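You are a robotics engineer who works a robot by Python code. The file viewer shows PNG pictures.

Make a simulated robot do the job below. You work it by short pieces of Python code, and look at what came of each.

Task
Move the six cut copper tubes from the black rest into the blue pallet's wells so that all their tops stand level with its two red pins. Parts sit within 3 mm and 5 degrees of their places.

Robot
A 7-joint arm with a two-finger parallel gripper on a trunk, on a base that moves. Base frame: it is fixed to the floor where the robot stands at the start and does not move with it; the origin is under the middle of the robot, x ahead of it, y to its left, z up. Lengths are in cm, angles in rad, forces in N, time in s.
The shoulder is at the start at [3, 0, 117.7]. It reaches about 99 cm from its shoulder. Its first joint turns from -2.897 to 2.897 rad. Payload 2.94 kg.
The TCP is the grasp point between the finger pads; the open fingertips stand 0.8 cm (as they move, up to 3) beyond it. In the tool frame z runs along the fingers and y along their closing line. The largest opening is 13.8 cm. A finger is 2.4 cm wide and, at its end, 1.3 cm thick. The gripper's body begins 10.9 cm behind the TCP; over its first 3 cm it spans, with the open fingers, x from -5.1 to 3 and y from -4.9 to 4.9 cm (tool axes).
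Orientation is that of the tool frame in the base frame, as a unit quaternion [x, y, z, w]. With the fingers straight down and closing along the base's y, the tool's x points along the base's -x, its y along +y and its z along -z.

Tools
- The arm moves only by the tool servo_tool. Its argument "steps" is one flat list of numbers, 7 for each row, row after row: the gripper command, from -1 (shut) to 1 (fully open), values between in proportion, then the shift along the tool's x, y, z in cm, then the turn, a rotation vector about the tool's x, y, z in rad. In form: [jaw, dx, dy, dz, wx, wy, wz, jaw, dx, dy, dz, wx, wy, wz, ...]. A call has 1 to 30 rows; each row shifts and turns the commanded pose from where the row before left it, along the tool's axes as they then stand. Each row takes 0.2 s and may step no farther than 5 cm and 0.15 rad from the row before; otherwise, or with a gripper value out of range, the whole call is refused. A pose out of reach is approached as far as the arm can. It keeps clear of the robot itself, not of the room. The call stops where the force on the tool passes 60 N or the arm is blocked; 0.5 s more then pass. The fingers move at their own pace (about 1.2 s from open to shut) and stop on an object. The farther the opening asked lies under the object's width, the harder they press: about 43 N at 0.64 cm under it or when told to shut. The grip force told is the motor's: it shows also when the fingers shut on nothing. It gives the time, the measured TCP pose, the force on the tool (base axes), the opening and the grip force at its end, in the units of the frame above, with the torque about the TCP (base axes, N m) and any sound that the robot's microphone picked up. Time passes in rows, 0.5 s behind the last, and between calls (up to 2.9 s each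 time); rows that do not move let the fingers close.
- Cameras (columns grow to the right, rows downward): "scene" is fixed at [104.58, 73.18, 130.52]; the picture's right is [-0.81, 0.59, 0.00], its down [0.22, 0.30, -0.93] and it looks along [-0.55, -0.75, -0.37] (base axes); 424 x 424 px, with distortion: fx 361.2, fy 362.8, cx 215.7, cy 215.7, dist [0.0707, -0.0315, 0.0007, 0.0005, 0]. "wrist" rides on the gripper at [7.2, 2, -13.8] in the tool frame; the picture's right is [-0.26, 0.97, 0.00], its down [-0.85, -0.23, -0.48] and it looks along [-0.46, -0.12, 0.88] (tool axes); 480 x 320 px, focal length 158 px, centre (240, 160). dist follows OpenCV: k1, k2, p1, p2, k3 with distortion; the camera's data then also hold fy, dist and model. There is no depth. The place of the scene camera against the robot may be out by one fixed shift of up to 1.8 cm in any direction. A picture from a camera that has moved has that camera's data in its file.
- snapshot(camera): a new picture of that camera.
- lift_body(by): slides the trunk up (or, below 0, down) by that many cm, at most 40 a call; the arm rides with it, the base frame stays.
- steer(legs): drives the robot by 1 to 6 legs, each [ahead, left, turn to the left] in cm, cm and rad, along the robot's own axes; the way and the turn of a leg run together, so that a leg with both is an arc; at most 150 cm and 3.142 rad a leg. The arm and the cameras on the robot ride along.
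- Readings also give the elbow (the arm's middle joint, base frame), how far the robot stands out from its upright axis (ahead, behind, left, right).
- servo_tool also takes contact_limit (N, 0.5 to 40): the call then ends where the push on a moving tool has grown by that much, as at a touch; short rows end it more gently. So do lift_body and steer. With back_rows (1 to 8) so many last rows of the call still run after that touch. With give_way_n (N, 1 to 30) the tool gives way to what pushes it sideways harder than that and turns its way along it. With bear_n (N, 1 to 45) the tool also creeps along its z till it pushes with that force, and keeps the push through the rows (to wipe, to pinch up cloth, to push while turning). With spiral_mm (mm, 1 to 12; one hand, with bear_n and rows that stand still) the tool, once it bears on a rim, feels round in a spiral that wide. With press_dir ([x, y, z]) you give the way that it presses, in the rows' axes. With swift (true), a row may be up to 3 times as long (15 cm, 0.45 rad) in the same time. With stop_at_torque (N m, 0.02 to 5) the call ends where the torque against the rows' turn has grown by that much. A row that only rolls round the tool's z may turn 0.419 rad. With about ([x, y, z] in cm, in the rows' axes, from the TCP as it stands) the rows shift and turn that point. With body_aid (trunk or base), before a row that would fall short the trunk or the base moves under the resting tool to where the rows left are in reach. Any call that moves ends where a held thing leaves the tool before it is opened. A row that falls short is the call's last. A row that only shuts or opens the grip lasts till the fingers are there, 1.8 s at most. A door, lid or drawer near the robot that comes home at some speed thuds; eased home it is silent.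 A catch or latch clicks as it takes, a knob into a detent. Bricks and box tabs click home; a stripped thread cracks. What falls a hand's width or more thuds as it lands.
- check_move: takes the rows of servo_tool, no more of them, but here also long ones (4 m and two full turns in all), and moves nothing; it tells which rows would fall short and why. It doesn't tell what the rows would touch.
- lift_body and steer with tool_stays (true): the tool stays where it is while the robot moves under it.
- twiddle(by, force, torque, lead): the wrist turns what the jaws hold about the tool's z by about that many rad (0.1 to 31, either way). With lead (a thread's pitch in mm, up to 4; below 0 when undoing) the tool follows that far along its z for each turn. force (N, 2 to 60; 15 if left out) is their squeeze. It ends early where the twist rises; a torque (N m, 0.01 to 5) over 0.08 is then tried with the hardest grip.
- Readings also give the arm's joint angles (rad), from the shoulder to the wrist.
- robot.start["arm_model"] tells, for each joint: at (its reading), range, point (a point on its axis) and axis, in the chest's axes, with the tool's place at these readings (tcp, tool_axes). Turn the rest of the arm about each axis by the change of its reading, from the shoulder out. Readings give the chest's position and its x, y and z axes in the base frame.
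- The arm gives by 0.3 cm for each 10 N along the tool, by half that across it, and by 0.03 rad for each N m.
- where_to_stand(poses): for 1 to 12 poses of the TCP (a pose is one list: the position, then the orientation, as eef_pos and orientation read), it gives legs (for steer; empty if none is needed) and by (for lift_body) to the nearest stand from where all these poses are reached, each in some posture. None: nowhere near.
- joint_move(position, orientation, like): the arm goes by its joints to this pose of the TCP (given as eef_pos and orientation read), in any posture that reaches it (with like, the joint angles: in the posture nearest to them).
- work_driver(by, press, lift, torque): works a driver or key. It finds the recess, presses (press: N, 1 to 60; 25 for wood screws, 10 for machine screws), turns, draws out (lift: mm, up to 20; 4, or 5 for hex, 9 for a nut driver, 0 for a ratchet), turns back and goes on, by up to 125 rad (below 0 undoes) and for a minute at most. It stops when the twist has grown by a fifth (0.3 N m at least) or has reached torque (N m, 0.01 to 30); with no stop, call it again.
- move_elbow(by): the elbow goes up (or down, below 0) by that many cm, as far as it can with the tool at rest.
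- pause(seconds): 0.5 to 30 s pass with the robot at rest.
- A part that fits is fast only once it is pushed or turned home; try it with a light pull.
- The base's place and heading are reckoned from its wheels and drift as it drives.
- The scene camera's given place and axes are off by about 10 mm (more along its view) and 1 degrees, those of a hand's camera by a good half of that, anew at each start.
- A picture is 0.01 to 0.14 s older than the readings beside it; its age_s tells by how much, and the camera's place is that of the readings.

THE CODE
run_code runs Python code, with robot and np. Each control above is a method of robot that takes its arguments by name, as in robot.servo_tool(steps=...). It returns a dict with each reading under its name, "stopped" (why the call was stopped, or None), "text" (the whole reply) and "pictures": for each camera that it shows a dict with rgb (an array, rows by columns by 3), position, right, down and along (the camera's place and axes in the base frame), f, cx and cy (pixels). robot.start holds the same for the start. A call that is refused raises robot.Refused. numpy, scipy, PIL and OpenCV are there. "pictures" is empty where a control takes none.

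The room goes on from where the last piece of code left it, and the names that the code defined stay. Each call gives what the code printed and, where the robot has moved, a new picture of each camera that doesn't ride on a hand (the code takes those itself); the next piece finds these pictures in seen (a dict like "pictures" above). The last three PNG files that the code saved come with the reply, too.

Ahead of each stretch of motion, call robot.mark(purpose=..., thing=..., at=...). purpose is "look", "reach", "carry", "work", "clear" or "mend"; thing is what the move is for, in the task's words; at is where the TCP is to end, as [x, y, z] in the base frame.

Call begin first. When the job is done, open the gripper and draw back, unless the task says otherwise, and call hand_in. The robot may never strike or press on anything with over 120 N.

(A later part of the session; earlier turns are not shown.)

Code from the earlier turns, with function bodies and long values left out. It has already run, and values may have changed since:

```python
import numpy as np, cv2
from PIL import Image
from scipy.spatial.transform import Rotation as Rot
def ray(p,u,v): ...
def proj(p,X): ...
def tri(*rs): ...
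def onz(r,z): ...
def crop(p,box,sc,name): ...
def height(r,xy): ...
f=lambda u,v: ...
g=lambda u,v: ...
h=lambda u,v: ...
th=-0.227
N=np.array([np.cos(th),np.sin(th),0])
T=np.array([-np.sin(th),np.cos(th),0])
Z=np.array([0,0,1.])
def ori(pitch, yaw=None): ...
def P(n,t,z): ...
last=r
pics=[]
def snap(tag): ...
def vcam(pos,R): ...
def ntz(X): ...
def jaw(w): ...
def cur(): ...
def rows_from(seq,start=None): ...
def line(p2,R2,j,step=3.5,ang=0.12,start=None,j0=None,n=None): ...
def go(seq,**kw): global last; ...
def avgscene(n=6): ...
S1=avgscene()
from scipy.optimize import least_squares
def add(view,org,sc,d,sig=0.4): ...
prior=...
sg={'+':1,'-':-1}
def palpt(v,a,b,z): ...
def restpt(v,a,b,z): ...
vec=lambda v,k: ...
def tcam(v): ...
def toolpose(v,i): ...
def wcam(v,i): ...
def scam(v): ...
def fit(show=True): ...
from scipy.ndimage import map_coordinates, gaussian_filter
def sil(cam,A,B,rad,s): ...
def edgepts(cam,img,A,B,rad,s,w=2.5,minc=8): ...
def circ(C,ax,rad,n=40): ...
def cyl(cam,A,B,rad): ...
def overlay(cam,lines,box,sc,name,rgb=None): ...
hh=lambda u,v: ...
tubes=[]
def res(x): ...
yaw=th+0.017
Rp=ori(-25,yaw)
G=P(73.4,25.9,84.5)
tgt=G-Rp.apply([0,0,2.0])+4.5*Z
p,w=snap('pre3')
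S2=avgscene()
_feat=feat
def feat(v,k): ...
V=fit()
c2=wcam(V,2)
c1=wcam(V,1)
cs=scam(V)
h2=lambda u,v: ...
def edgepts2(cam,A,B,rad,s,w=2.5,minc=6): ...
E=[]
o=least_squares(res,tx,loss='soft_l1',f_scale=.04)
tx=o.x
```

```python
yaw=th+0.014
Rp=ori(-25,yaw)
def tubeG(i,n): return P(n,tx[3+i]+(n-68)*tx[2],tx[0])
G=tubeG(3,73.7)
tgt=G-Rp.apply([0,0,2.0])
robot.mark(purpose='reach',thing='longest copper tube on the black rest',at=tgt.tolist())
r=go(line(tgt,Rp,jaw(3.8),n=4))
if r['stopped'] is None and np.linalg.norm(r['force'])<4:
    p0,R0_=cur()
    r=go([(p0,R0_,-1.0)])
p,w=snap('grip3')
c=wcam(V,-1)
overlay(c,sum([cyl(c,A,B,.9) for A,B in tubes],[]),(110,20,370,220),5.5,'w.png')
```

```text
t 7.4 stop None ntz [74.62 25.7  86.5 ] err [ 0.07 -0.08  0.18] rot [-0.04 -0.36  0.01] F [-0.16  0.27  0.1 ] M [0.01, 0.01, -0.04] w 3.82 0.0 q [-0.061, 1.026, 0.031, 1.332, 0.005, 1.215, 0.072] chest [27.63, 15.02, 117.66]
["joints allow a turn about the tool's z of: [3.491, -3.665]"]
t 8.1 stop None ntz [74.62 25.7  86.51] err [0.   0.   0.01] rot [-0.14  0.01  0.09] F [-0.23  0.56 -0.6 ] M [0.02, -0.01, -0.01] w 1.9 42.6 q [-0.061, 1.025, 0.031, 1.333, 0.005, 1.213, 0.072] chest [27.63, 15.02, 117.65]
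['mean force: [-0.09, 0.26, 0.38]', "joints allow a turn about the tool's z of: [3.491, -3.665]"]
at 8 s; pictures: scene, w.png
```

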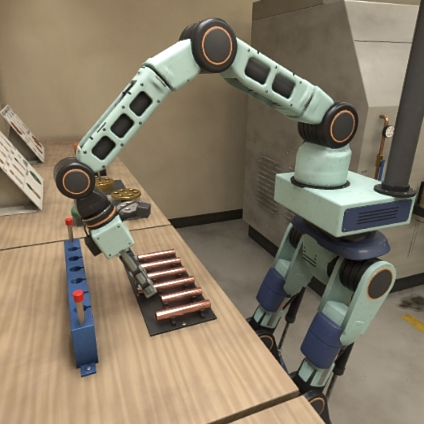

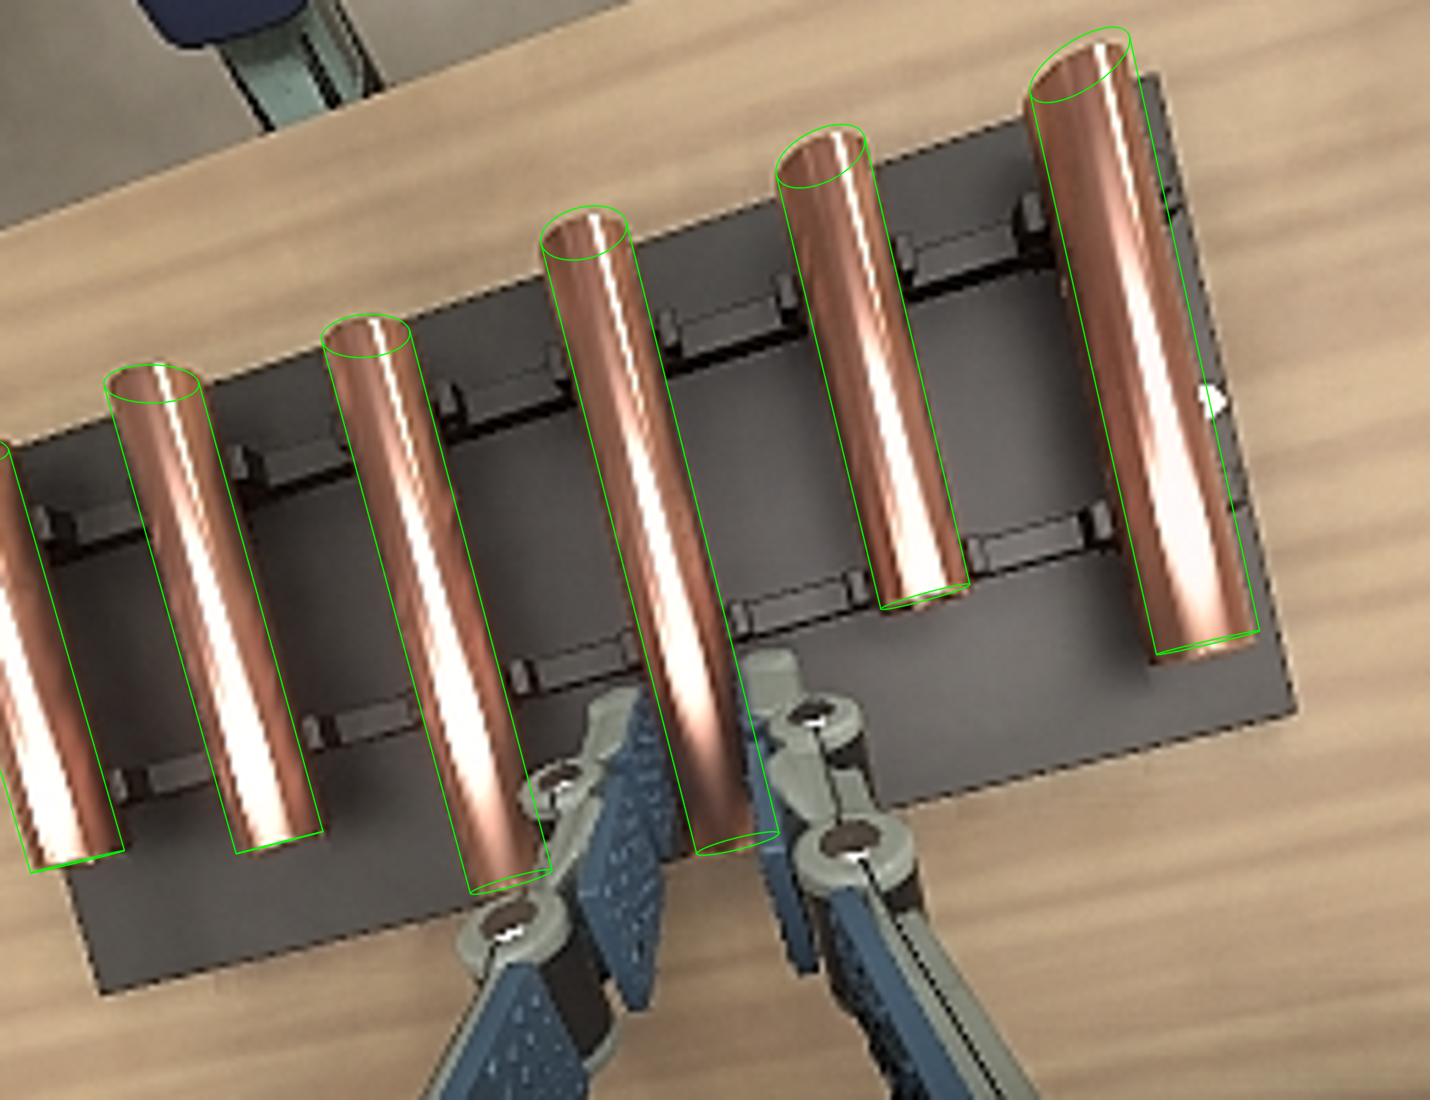

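```python
add(3,(110,20),5.5,{'pl-+':(1158,70),'pl++':(1299,712),'pl+-':(101,997)},0.4)
V=fit(False)
def ramp(u,a,b,e=0.25):
    x=np.clip((u-a)/(b-a),0,1);vm=1/(1-e)
    return vm*x*x/(2*e) if x<e else 1-vm*(1-x)**2/(2*e) if x>1-e else vm*(x-e/2)
def held(i,pi=-1):
    pos,Rm=toolpose(V,pi);A,B=[Rm.T@(X-pos) for X in tubes[i]]
    A[1]=B[1]=0;return A,B
def place_pose(At,Bt,Wc,yw):
    R=ori(65,yw);d=R.apply(Bt-At);d/=np.linalg.norm(d)
    ax=np.cross(d,Z);R=Rot.from_rotvec(ax)*R
    return Wc-R.apply(At),R
def carry(At,Bt,Wc,yw,n=17):
    p0,R0_=cur();p1,R1=place_pose(At,Bt,Wc,yw);gt=np.array([0,0,2.])
    g0=ntz(p0+R0_.apply(gt));g1=ntz(p1+R1.apply(gt));rv=(R0_.inv()*R1).as_rotvec();seq=[]
    a0=(p0+R0_.apply(At))[2]
    for k in range(1,n+1):
        u=k/n;R=R0_*Rot.from_rotvec(rv*ramp(u,.1,.95,.2))
        gn=g0[0]+(g1[0]-g0[0])*ramp(u,.2,1,.3);gt_=g0[1]+(g1[1]-g0[1])*ramp(u,.14,.8,.3)
        az=a0+4*ramp(u,0,.26,.4)+(Wc[2]+.8-a0-4)*ramp(u,.16,.72,.25)-.8*ramp(u,.82,1,.45)
        pp=P(gn,gt_,0)-R.apply(gt);pp[2]=az-R.apply(At)[2]
        seq.append((pp,R,-1.))
    return seq
At,Bt=held(3);print(At,Bt)
seq=carry(At,Bt,feat(V,'w4')+1.2*Z,yaw)
for pp,R,_ in seq: print(ntz(pp),ntz(pp+R.apply(At)),ntz(pp+R.apply(Bt)),ntz(pp+R.apply([-5.1,0,-12])),ntz(pp+R.apply([10,2,-15])))
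print(robot.check_move(steps=rows_from(seq))['text'])
```

```text
[9.55 0.   6.61] [-2.2   0.    1.18]
[74.62 25.7  86.94] [63.18 25.58 84.91] [76.13 25.72 84.95] [84.26 25.79 95.72] [ 71.76  27.63 104.74]
[74.62 25.7  88.22] [63.18 25.58 86.16] [76.13 25.72 86.23] [84.24 25.79 97.02] [ 71.72  27.63 106.02]
[74.55 25.74 90.11] [63.2  25.62 87.63] [76.13 25.76 88.18] [83.83 25.83 99.27] [ 70.99  27.66 107.79]
[74.45 25.96 92.  ] [63.36 25.84 88.57] [76.19 25.98 90.22] [ 82.93  26.04 101.91] [ 69.41  27.87 109.32]
[74.6  26.38 93.83] [64.03 26.26 89.02] [76.55 26.4  92.28] [ 81.75  26.44 104.73] [ 67.4   28.26 110.37]
[75.08 26.99 95.71] [65.26 26.88 89.51] [77.23 27.02 94.43] [ 80.69  27.03 107.48] [ 65.71  28.84 111.13]
[75.93 27.65 97.47] [67.03 27.55 90.  ] [78.22 27.68 96.5 ] [ 79.89  27.68 109.89] [ 64.56  29.48 111.48]
[77.08 28.31 99.1 ] [69.28 28.23 90.49] [79.49 28.35 98.44] [ 79.33  28.32 111.94] [ 63.92  30.12 111.45]
[ 78.29  28.98 100.56] [71.72 28.91 90.99] [ 80.76  29.01 100.24] [ 78.78  28.96 113.59] [ 63.58  30.77 111.03]
[ 79.5   29.64 101.86] [74.29 29.59 91.48] [ 82.    29.68 101.87] [ 78.23  29.61 114.83] [ 63.51  31.42 110.24]
[ 80.74  30.25 102.82] [76.98 30.21 91.84] [ 83.21  30.28 103.18] [ 77.72  30.19 115.51] [ 63.76  32.01 108.97]
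[ 82.    30.66 103.39] [79.75 30.64 91.99] [ 84.39  30.69 104.07] [ 77.29  30.59 115.55] [ 64.35  32.42 107.18]
[ 83.28  30.88 103.59] [82.6  30.88 91.99] [ 85.56  30.91 104.59] [ 76.98  30.78 115.  ] [ 65.28  32.63 104.97]
[ 84.39  30.91 103.59] [85.14 30.93 91.99] [ 86.54  30.94 104.86] [ 76.74  30.8  114.14] [ 66.36  32.66 102.75]
[ 85.22  30.91 103.3 ] [86.85 30.94 91.8 ] [ 87.25  30.94 104.74] [ 76.77  30.79 113.23] [ 67.3   32.66 101.08]
[ 85.73  30.91 102.81] [87.71 30.94 91.37] [ 87.72  30.94 104.31] [ 76.98  30.79 112.48] [ 67.89  32.66 100.04]
[ 85.91  30.91 102.64] [87.9  30.94 91.19] [ 87.9   30.94 104.14] [ 77.16  30.79 112.3 ] [68.07 32.66 99.86]
every row is in reach
at 8 s; pictures: scene
```

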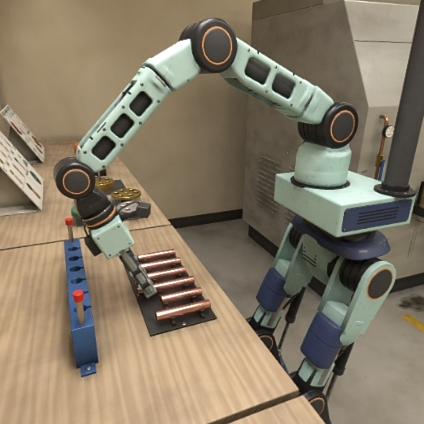

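```python
robot.mark(purpose='carry',thing='longest copper tube, to the deepest well of the blue pallet',at=seq[-1][0].tolist())
r=go(seq)
p,w=snap('over4')
S3=avgscene()
def show_over(wi,At,Bt,rgb,rad=.9):
    c=wcam(V,-1);cs=scam(V);pos,Rm=toolpose(V,-1);A=pos+Rm@At;B=pos+Rm@Bt
    L=[circ(feat(V,'w%d'%i),Z,1.05) for i in range(6)]
    q=proj(c,A)[0];x0,y0=int(q[0]-70),max(0,int(q[1]-45))
    overlay(c,cyl(c,A,B,rad)+L,(x0,y0,x0+150,y0+120),9,'w2.png')
    q=proj(cs,A)[0];x1,y1=int(q[0]-45),int(q[1]-90)
    overlay(cs,cyl(cs,A,B,rad)+L,(x1,y1,x1+90,y1+120),9,'s.png',rgb)
    print('origins',(x0,y0),(x1,y1))
show_over(4,At,Bt,S3['rgb'])
crop(p,(0,0,480,320),3,'w.png')
```

```text
t 12.4 stop None ntz [ 85.75  31.01 102.46] err [-0.16  0.1  -0.18] rot [-0.35  0.35 -0.56] F [ 0.7   0.06 -0.8 ] M [-0.02, -0.01, 0.02] w 1.9 42.8 q [-0.949, 0.737, -0.773, 2.269, 0.063, -0.744, 0.517] chest [27.64, 15.01, 117.65]
["joints allow a turn about the tool's z of: [5.061, -5.236]"]
origins (144, 18) (34, 198)
at 12 s; pictures: scene, w2.png, s.png, w.png
```

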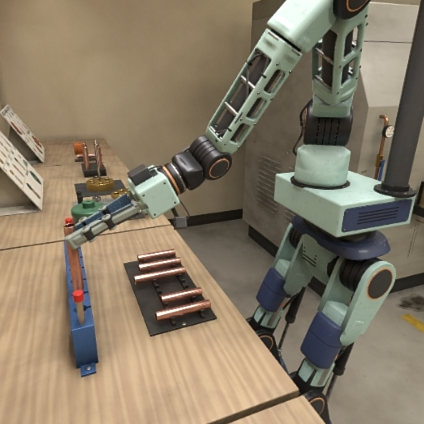

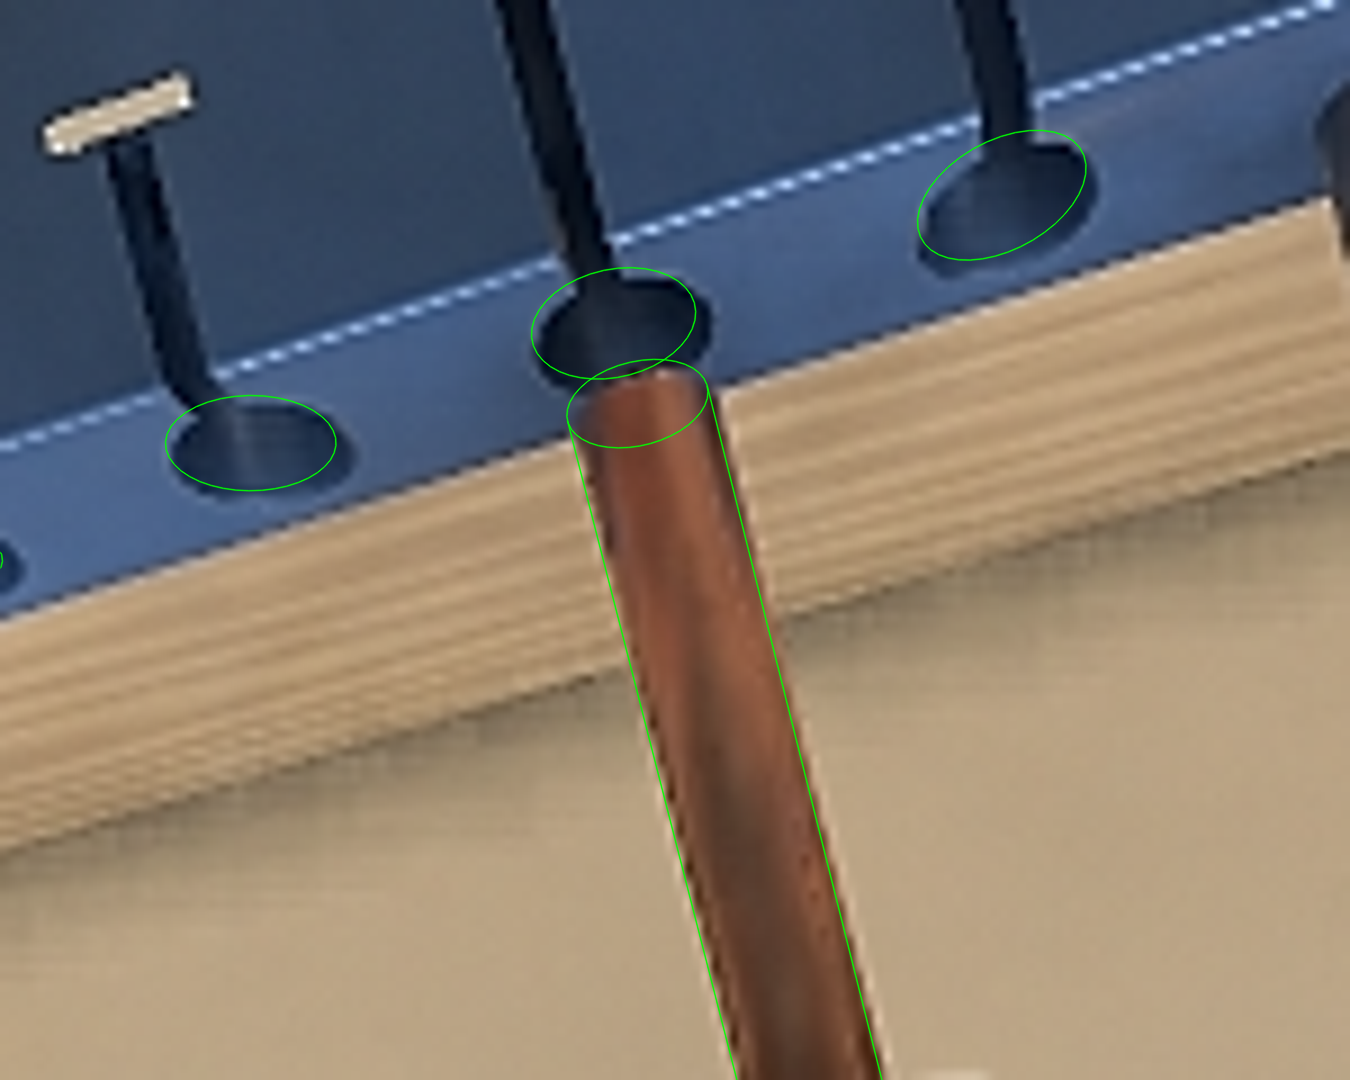

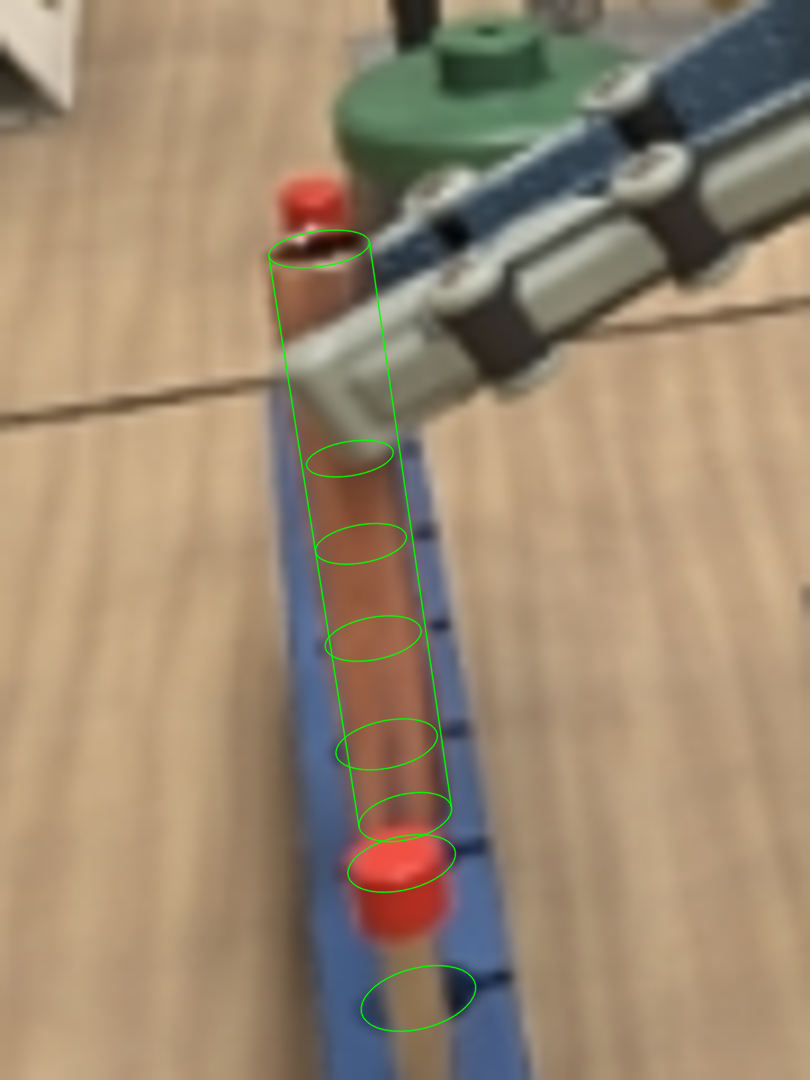

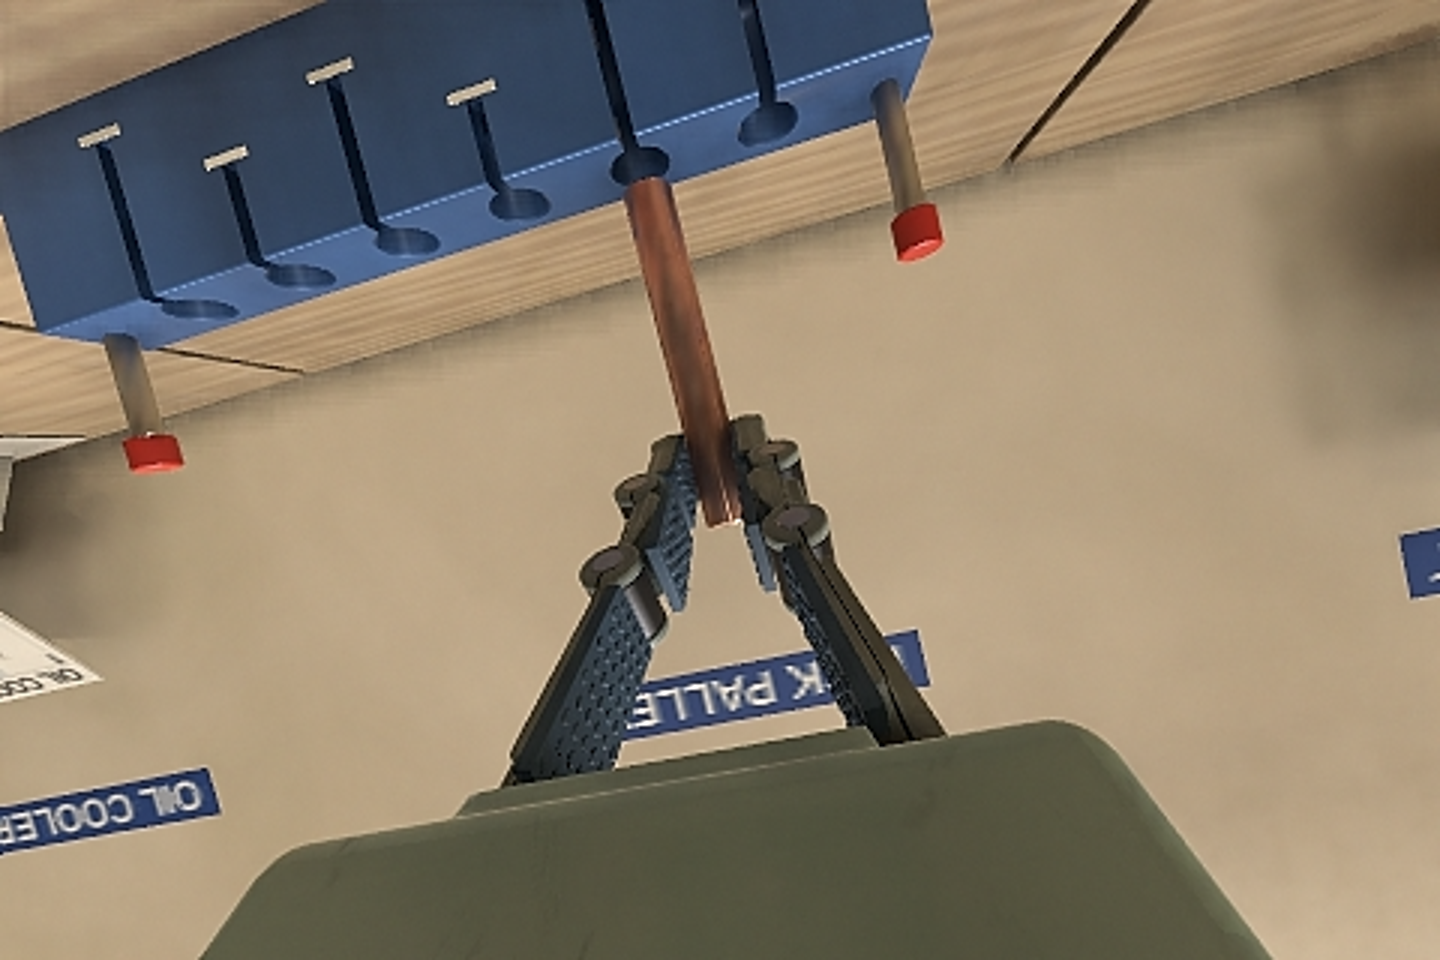

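```python
add(4,(144,18),9,{'w3':(262,450),'w4':(623,333),'w5':(1008,208),'m3':(118,114)},0.25)
add(4,(0,0),3,{'w0':(199,309),'w1':(301,276),'w2':(407,241),'m0':(99,136),'m1':(226,158),'m2':(330,71),'pt--':(40,331),'pt-+':(932,36)},0.4)
for i in range(40):
    if i<len(pics):
        for a in 'xyz': prior['dp%d'%i+a]=(0,.09);prior['dr%d'%i+a]=(0,.003)
V=fit()
print(vec(V,'dp4'),np.degrees(vec(V,'dr4')))
for i in range(len(pics)):
    pos,Rm=toolpose({},i);print(ntz(pos-pics[i]['tcp']),np.degrees((Rot.from_quat(pics[i]['q']).inv()*Rot.from_matrix(Rm)).as_rotvec()))
def measure_tube(At,Bt,rgb,srange=(.08,.5)):
    c=wcam(V,-1);cs=scam(V);cs['rgb']=rgb;pos,Rm=toolpose(V,-1);A=pos+Rm@At;B=pos+Rm@Bt
    L=np.linalg.norm(B-A);gl=np.linalg.norm(At-[0,0,2])
    ew=edgepts(c,-c['rgb'][...,1].astype(float),A,B,.92,np.linspace(.8/L,(gl-2)/L,20),w=3)
    im=rgb.astype(float)
    es=edgepts(cs,im[...,0]-im[...,2],A,B,.92,np.linspace(*srange,12),w=3)
    rs=[ray(c,*q) for q in ew]+[ray(cs,*q) for q in es]
    def res(x):
        a=A+x[0]*N+x[1]*T;b=B+x[2]*N+x[3]*T;out=[]
        for k,(o,d) in enumerate(rs):
            m=np.cross(b-a,d);m/=np.linalg.norm(m);out.append((abs((o-a)@m)-(x[4] if k<len(ew) else x[5]))/.08)
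        return np.r_[out,x[0]/.2,x[1]/.2,x[2]/.07,x[3]/.1,(x[4:]-.92)/.1]
    o=least_squares(res,[0,0,0,0,.92,.92],loss='soft_l1');x=o.x
    print('tube fit',x,len(ew),len(es),np.std(o.fun).round(2))
    return A+x[0]*N+x[1]*T,B+x[2]*N+x[3]*T
A,B=measure_tube(At,Bt,S3['rgb'])
print(ntz(A),ntz(B),ntz(feat(V,'w4')))
pos,Rm=toolpose(V,-1)
show_over(4,Rm.T@(A-pos),Rm.T@(B-pos),S3['rgb'])
```

```text
pn=88.074(0.095) pt=23.487(0.079) pyaw=0.017(0.003) ptop=90.069(0.090) phl=17.864(0.071) phw=1.713(0.025) pitch=5.003(0.021) pinoff=16.802(0.129) pintop=96.016(0.120) zt=82.214(0.112) tab=19.088(0.101) rn=69.608(0.071) rt=23.218(0.074) ryaw=0.016(0.003) rhl=14.918(0.061) rhw=6.942(0.032) rz=0.299(0.064) scr=14.366(0.075) fx=1.118(0.030) fy=6.936(0.039) fz=0.768(0.079) m0=83.805(0.118) m1=86.207(0.109) m2=84.598(0.112) m3=86.964(0.101) m4=83.035(0.162) m5=85.375(0.125) cpx=0.605(0.058) crx=-0.004(0.002) spx=1.013(0.268) srx=0.012(0.003) cpy=0.335(0.051) cry=-0.004(0.003) spy=-0.030(0.265) sry=0.008(0.003) cpz=-0.547(0.079) crz=0.005(0.002) spz=-0.711(0.309) srz=0.016(0.003) gy=1.937(0.035) gz=3.080(0.155) sy=4.745(0.178) sx=2.106(0.031) sz1=-12.257(0.131) sz2=-16.461(0.140)
rms 0.4470253941146102 []
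[-0.04 -0.01  0.01] [-0.04 -0.03  0.06]
[-0.13 -0.11 -0.08] [-0.08 -0.15 -0.25]
[ 0.07 -0.12  0.09] [-0.06  0.03 -0.18]
[ 0.08 -0.28  0.14] [ 0.04 -0.05 -0.14]
[ 0.06 -0.06  0.  ] [ 0.05  0.19 -0.17]
[0.04 0.05 0.12] [ 0.08  0.03 -0.1 ]
tube fit [0.16 0.04 0.07 0.02 0.92 0.91] 40 24 0.35
[87.84 31.03 91.13] [ 87.83  31.13 104.07] [87.95 30.99 90.07]
origins (145, 18) (33, 199)
at 12 s; pictures: w2.png, s.png
```

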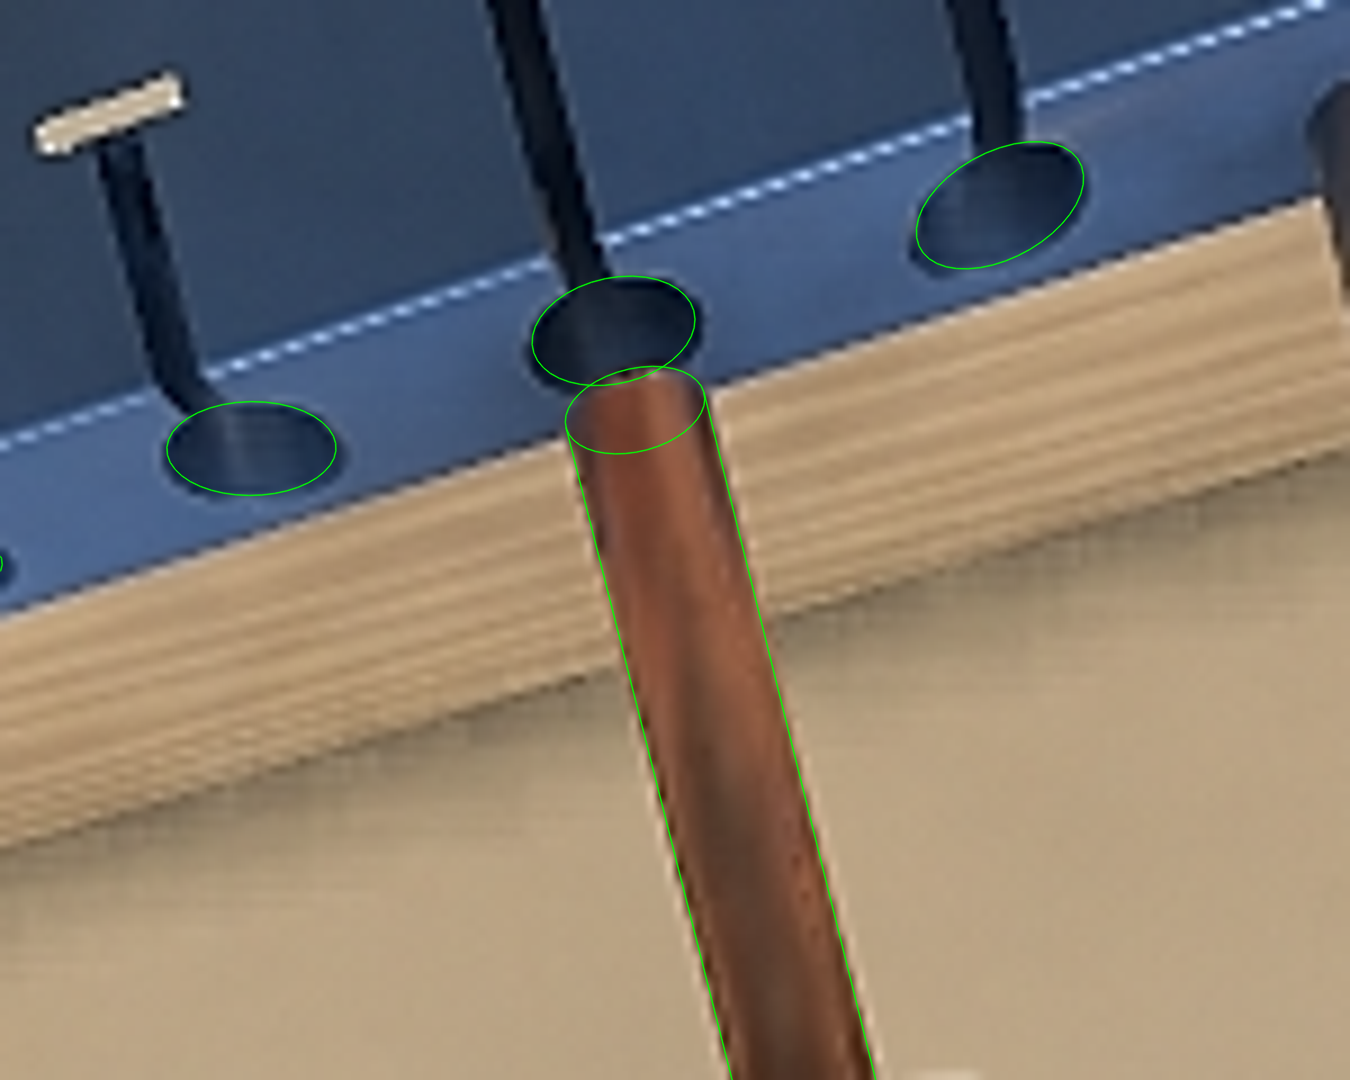

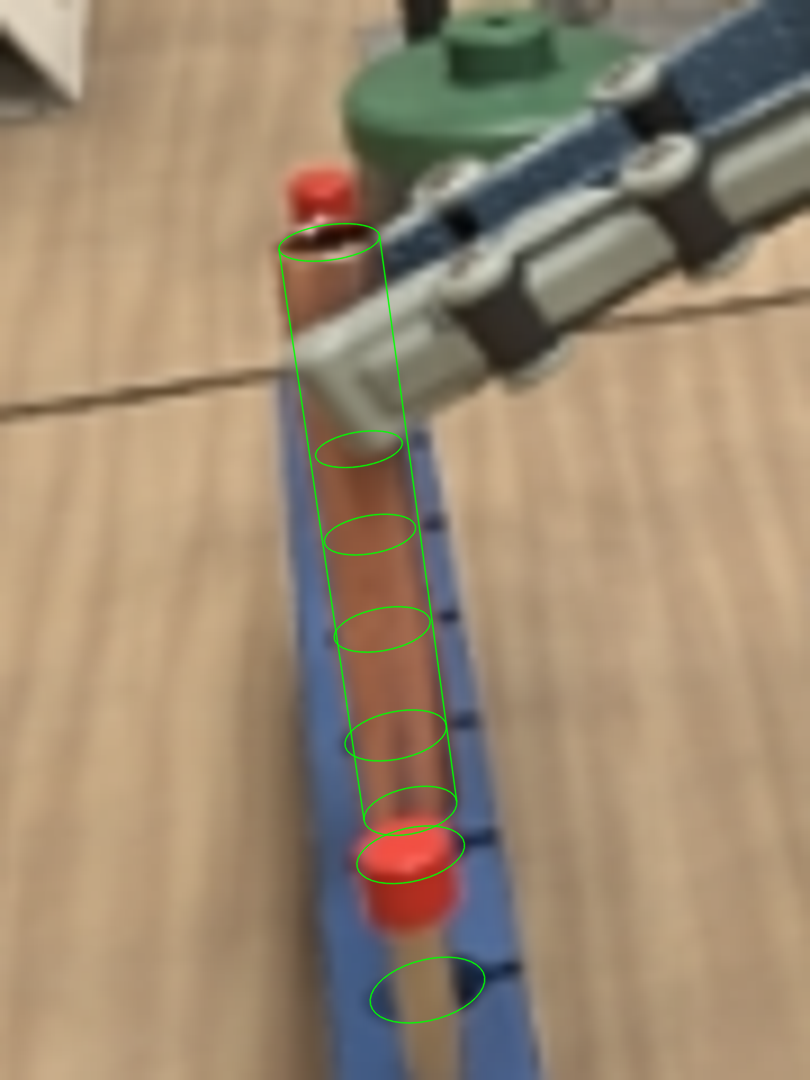

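```python
def insert(A,B,wi,name,over=0.35):
    W=feat(V,'w%d'%wi);p0,R0_=cur()
    d=(B-A)/np.linalg.norm(B-A);rv=np.cross(d,Z)
    if np.linalg.norm(rv)<0.006: rv=rv*0
    Rc=Rot.from_rotvec(rv);pos,Rm=toolpose(V,-1)
    sh=(W-(pos+Rc.apply(A-pos)))*[1,1,0]
    D=B[2]-V['pintop'];R1=Rc*R0_
    zs=[0.4]+list(np.linspace(0.4,D-.45,4)[1:])+list(np.arange(D-.3,D+over+.01,.13))
    seq=[(p0+sh-z*Z,R1,-1.) for z in zs]
    print('shift',ntz(sh),'tilt',np.degrees(rv),'D',D)
    robot.mark(purpose='carry',thing=name,at=(p0+sh-D*Z).tolist())
    r=go(seq,contact_limit=4.0)
    print('went down',p0[2]-cur()[0][2])
    return r
r=insert(A,B,4,'longest copper tube, into the deepest well of the blue pallet')
p,w=snap('in4')
crop(p,(0,0,480,320),3,'w.png')
```

```text
shift [ 0.12 -0.13  0.  ] tilt [ 0.46 -0.05  0.  ] D 8.058391214046424
t 17.1 stop stopped in row 10: the force on the tool changed by as much as was asked; the commanded pose now lies on the row's line, as far along as the tool got ntz [86.12 30.89 94.41] err [0.25 0.01 0.36] rot [ 0.23 -0.25  0.12] F [-1.29 -0.2   1.  ] M [0.04, -0.01, 0.02] w 1.9 42.5 q [-0.874, 0.976, -0.667, 2.211, 0.148, -0.904, 0.583] chest [27.63, 15.02, 117.66]
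["joints allow a turn about the tool's z of: [4.887, -5.061]", "stopped in row 10: the force on the tool changed by as much as was asked; the commanded pose now lies on the row's line, as far along as the tool got"]
went down 8.049999999999997
at 17 s; pictures: scene, w.png
```

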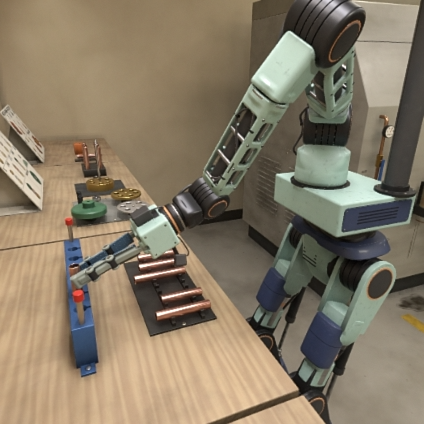

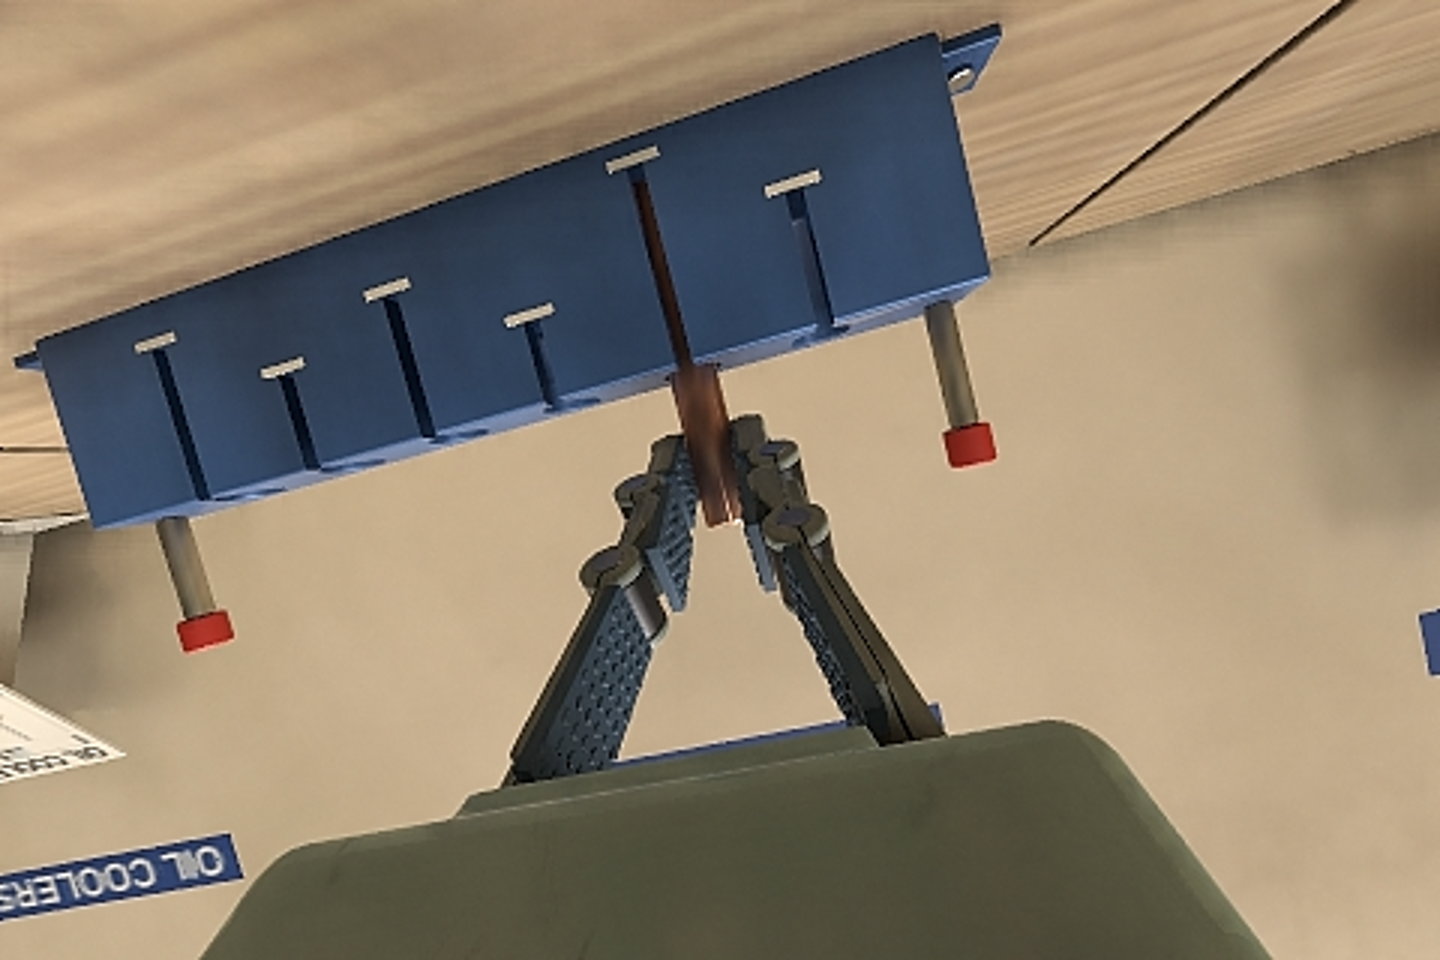

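```python
def auto_marks(pi):
    pi=pi%len(pics);c=wcam(V,pi);im=c['rgb'].astype(float);found={}
    for i in range(6):
        q=proj(c,feat(V,'m%d'%i))[0]
        if not(14<q[0]<466 and 9<q[1]<310): continue
        x0,y0=int(q[0])-14,int(q[1])-9;sub=im[y0:y0+19,x0:x0+29,0]
        n_,lab=cv2.connectedComponents((sub>125).astype(np.uint8))
        best=None
        for l in range(1,n_):
            m=lab==l
            if m[0].any() or m[-1].any() or m[:,0].any() or m[:,-1].any() or m.sum()<20: continue
            m=cv2.dilate(m.astype(np.uint8),np.ones((3,3),np.uint8))>0
            wg=np.clip(sub-55,0,130)*m;yy,xx=np.mgrid[:19,:29]
            best=np.array([x0+.5+(wg*xx).sum()/wg.sum(),y0+.5+(wg*yy).sum()/wg.sum()])
        if best is not None and np.linalg.norm(best-q)<4.5: found['m%d'%i]=best
    add(pi,(0,0),1,found,0.2);return list(found)
print(auto_marks(5))
add(5,(0,0),3,{'pt--':(95,528),'pt-+':(990,274),'pb-+':(937,32),'pb--':(36,340),'pin+':(972,463),'pin-':(208,648)},0.45)
V=fit()
def best_pose():
    pos,Rm=toolpose(V,-1);return pos,Rot.from_matrix(Rm)
def go2(seq,start,**kw):
    global last
    keep=last
    last=dict(last);last['eef_pos']=start[0];last['orientation']=start[1].as_quat()
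    try: return go(seq,**kw)
    except robot.Refused:
        last=keep;raise
OP=jaw(3.5)
def back_path(G,start,n=19):
    p0,R0_=start;gt=np.array([0,0,2.]);g0=ntz(p0+R0_.apply(gt));g1=ntz(G);rv=(R0_.inv()*Rp).as_rotvec();seq=[]
    for k in range(1,n+1):
        u=k/n;R=R0_*Rot.from_rotvec(rv*ramp(u,.06,.8,.2))
        gn=g0[0]+(g1[0]-g0[0])*ramp(u,0,.6,.25);g_t=g0[1]+(g1[1]-g0[1])*ramp(u,.18,.74,.3)
        gz=g0[2]+2*ramp(u,0,.25,.4)+(g1[2]-g0[2]-2)*ramp(u,.42,1,.25)
        seq.append((P(gn,g_t,gz)-R.apply(gt),R,OP))
    return seq
st=best_pose();print(ntz(st[0]),ntz(cur()[0]))
seq=back_path(tubeG(2,73.8),st)
for pp,R,_ in seq: print(ntz(pp+R.apply([0,0,3])),ntz(pp+R.apply([-5.1,0,-12])),ntz(pp+R.apply([10,2,-15])))
print(robot.check_move(steps=rows_from(seq,st))['text'])
def refit_tubes():
    global tx,E
    cs=scam(V);cs['rgb']=S1['rgb'];E=[]
    for i,(A,B) in enumerate(tubes):
        for cam,s in ((wcam(V,1),np.linspace(.05,.8 if i else .25,16)),(cs,np.linspace(.3,.9,12)),(wcam(V,2),np.linspace(.1,.9 if i!=2 else .6,16)),(wcam(V,3),np.linspace(.15,.7,16))):
            if cam is cs and i<3: continue
            for q in edgepts2(cam,A,B,.92,s,w=2.5): E.append((i,ray(cam,*q)))
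    def res(x):
        out=[]
        for i,(o,d) in E:
            A=P(68,x[3+i],x[0]);ax=N+x[2]*T;m=np.cross(ax,d);m/=np.linalg.norm(m);out.append(abs((o-A)@m)-x[1])
        return out
    o=least_squares(res,tx,loss='soft_l1',f_scale=.04);print(o.x.round(3).tolist(),np.std(o.fun));tx=o.x
    for i,(A,B) in enumerate(tubes): tubes[i]=[tubeG(i,X@N) for X in (A,B)]
refit_tubes()
for i,d in enumerate([0,0.03,0.05,0.1,0.12,0.2]): tubes[i]=[tubeG(i,X@N+d) for X in tubes[i]]
c=wcam(V,3)
overlay(c,sum([cyl(c,A,B,.92) for A,B in tubes],[]),(85,20,370,220),5,'w.png')
```

```text
['m0', 'm1', 'm2', 'm3', 'm4', 'm5']
pn=88.074(0.080) pt=23.440(0.063) pyaw=0.015(0.002) ptop=90.069(0.066) phl=17.871(0.065) phw=1.711(0.023) pitch=5.004(0.019) pinoff=16.755(0.078) pintop=96.091(0.072) zt=82.226(0.084) tab=19.096(0.098) rn=69.598(0.065) rt=23.205(0.066) ryaw=0.014(0.002) rhl=14.923(0.057) rhw=6.946(0.030) rz=0.300(0.060) scr=14.370(0.072) fx=1.117(0.030) fy=6.939(0.038) fz=0.750(0.075) m0=83.797(0.083) m1=86.201(0.076) m2=84.596(0.078) m3=86.978(0.072) m4=82.993(0.082) m5=85.386(0.076) cpx=0.588(0.052) crx=-0.004(0.002) spx=1.128(0.244) srx=0.013(0.003) cpy=0.339(0.046) cry=-0.003(0.002) spy=-0.086(0.246) sry=0.008(0.003) cpz=-0.584(0.063) crz=0.006(0.002) spz=-0.588(0.286) srz=0.015(0.003) gy=1.938(0.035) gz=3.069(0.152) sy=4.732(0.176) sx=2.108(0.031) sz1=-12.297(0.123) sz2=-16.506(0.130)
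rms 0.49947651233537205 [((5, 'pin-'), [0.8, -2.2])]
[86.   30.85 94.55] [86.12 30.89 94.41]
[88.43 30.91 93.47] [ 77.02  30.65 104.45] [67.84 32.43 92.06]
[87.55 30.91 94.  ] [ 76.35  30.65 105.2 ] [66.95 32.43 92.97]
[86.09 30.91 94.64] [ 75.67  30.67 106.57] [65.46 32.44 95.  ]
[84.39 30.84 95.  ] [ 75.43  30.63 108.07] [63.94 32.38 97.76]
[82.66 30.37 95.  ] [ 75.6   30.2  109.18] [ 62.8   31.94 100.57]
[80.92 29.48 94.91] [ 75.9   29.35 109.94] [ 62.02  31.08 103.18]
[79.16 28.19 94.83] [ 76.28  28.11 110.41] [ 61.6   29.83 105.65]
[77.4  26.83 94.77] [ 76.71  26.78 110.6 ] [ 61.51  28.5  107.92]
[75.69 25.46 94.48] [ 77.2   25.46 110.25] [ 61.78  27.18 109.7 ]
[74.46 24.09 93.71] [ 78.15  24.13 109.11] [ 62.8   25.86 110.71]
[73.8  22.73 92.48] [ 79.59  22.8  107.23] [ 64.62  24.55 110.93]
[73.61 21.63 91.14] [ 81.4   21.74 104.94] [ 67.09  23.51 110.69]
[73.49 20.96 89.82] [ 83.    21.09 102.49] [ 69.56  22.89 110.04]
[73.41 20.72 88.5 ] [ 83.96  20.87 100.32] [ 71.19  22.69 108.97]
[73.38 20.72 87.16] [84.33 20.87 98.61] [ 71.87  22.7  107.69]
[73.38 20.72 85.8 ] [84.34 20.87 97.24] [ 71.89  22.7  106.34]
[73.38 20.72 84.59] [84.34 20.87 96.03] [ 71.89  22.7  105.13]
[73.38 20.72 83.85] [84.34 20.87 95.29] [ 71.89  22.7  104.39]
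[73.38 20.72 83.6 ] [84.34 20.87 95.04] [ 71.89  22.7  104.14]
every row is in reach
[84.517, 0.981, 0.012, 10.72, 15.655, 20.655, 25.663, 30.655, 35.645] 0.1034734015363004
at 17 s; pictures: scene, w.png
```

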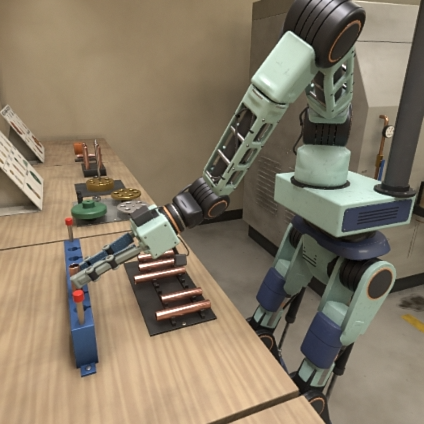

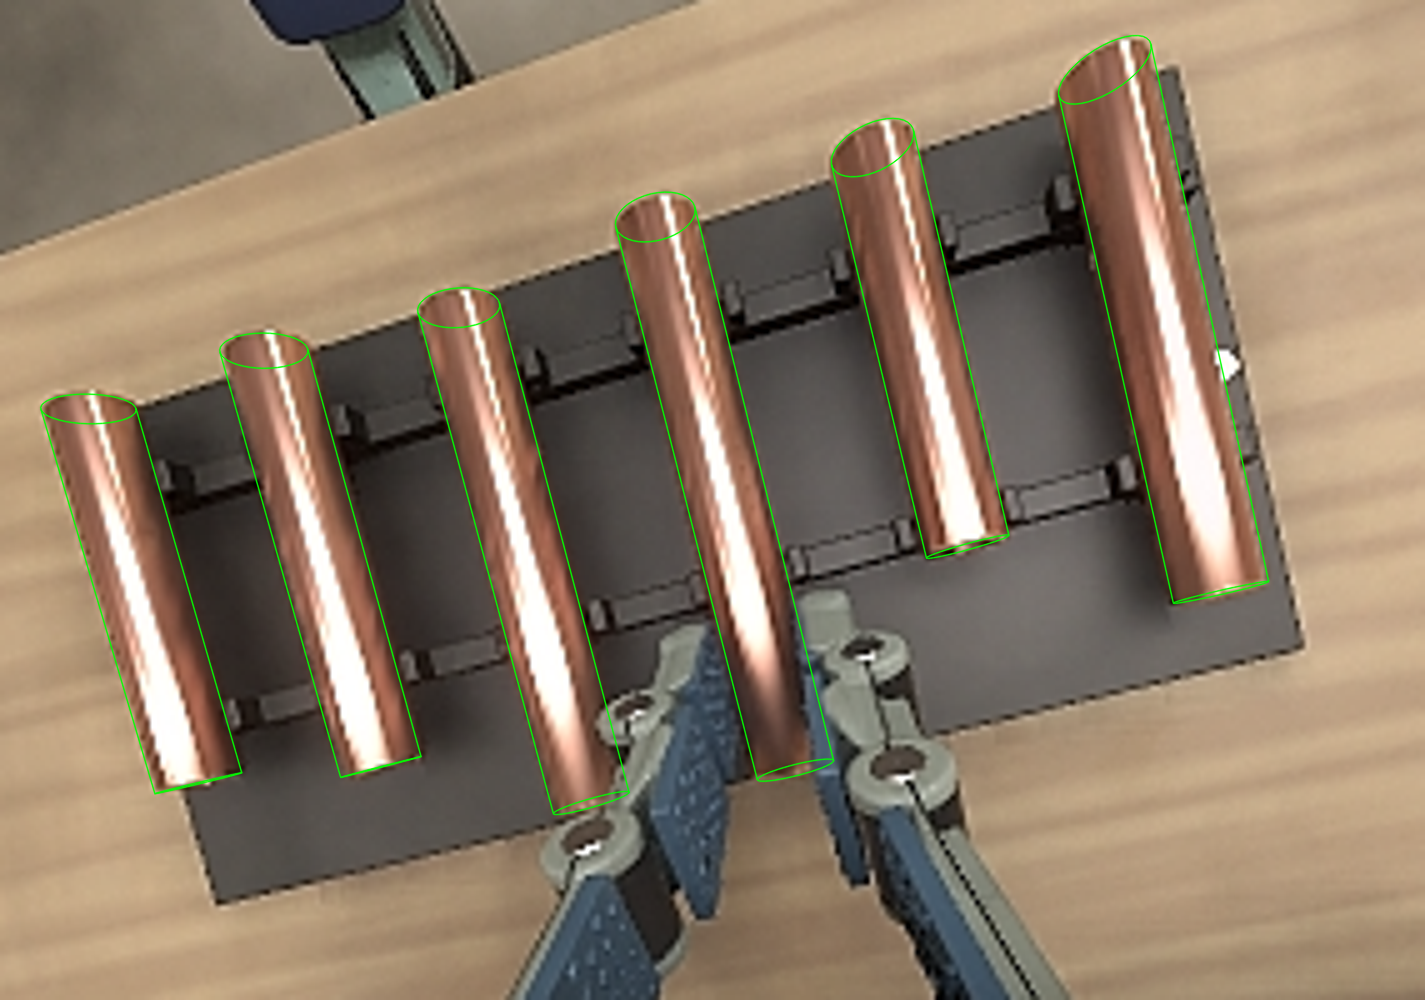

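```python
def release_and_pick(i,n,prev,name,nrows=19):
    st=best_pose()
    robot.mark(purpose='clear',thing=prev,at=st[0].tolist())
    r=go2([(st[0],st[1],OP)],st)
    if r['stopped'] or r['gripper_width']<3.1: return False
    seq=back_path(tubeG(i,n),st,nrows)
    robot.mark(purpose='reach',thing=name,at=seq[-1][0].tolist())
    r=go2(seq,st)
    p0,R0_=cur();e=ntz(p0-seq[-1][0])
    if r['stopped'] or np.linalg.norm(r['force'])>3.5 or abs(e[1])>.3 or abs(e[2])>.45 or abs(e[0])>.5:
        print('not gripping yet');ok=False
    else:
        r=go([(p0,R0_,-1.0)]);ok=True
    snap('grip%d'%i);c=wcam(V,-1)
    overlay(c,sum([cyl(c,*tubes[k],.92) for k in left],[])+[np.array([feat(V,k) for k in ('pl--','pl-+','pl++','pl+-','pl--')])],(85,20,370,220),5,'w.png')
    return ok
left=[0,1,2,4,5]
ok=release_and_pick(2,73.8,'longest copper tube, in its well','12 cm copper tube on the black rest')
```

```text
t 18.1 stop None ntz [86.12 30.89 94.41] err [ 0.12  0.04 -0.14] rot [ 0.18 -0.18  0.21] F [-0.43  0.52  1.  ] M [0.0, 0.01, 0.0] w 3.51 0.0 q [-0.874, 0.976, -0.667, 2.211, 0.148, -0.904, 0.583] chest [27.63, 15.02, 117.66]
['mean force: [-0.09, -0.16, -0.05]', "joints allow a turn about the tool's z of: [4.887, -5.061]"]
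t 22.2 stop None ntz [74.65 20.92 86.08] err [ 0.    0.18 -0.25] rot [-0.54 -0.32  0.14] F [-0.17 -0.14 -1.2 ] M [0.03, -0.01, -0.01] w 3.51 0.1 q [0.185, 1.047, 0.297, 1.344, -0.258, 1.223, 0.161] chest [27.63, 15.01, 117.66]
["joints allow a turn about the tool's z of: [3.491, -3.665]"]
t 22.9 stop None ntz [74.65 20.91 86.07] err [ 0.   -0.01 -0.01] rot [-0.01 -0.11 -0.  ] F [-0.27 -0.16  0.1 ] M [0.03, -0.05, 0.02] w 1.9 42.8 q [0.187, 1.047, 0.297, 1.344, -0.26, 1.223, 0.161] chest [27.63, 15.02, 117.66]
['mean force: [0.35, -0.22, 0.08]', "joints allow a turn about the tool's z of: [3.491, -3.665]"]
at 23 s; pictures: scene, w.png
```

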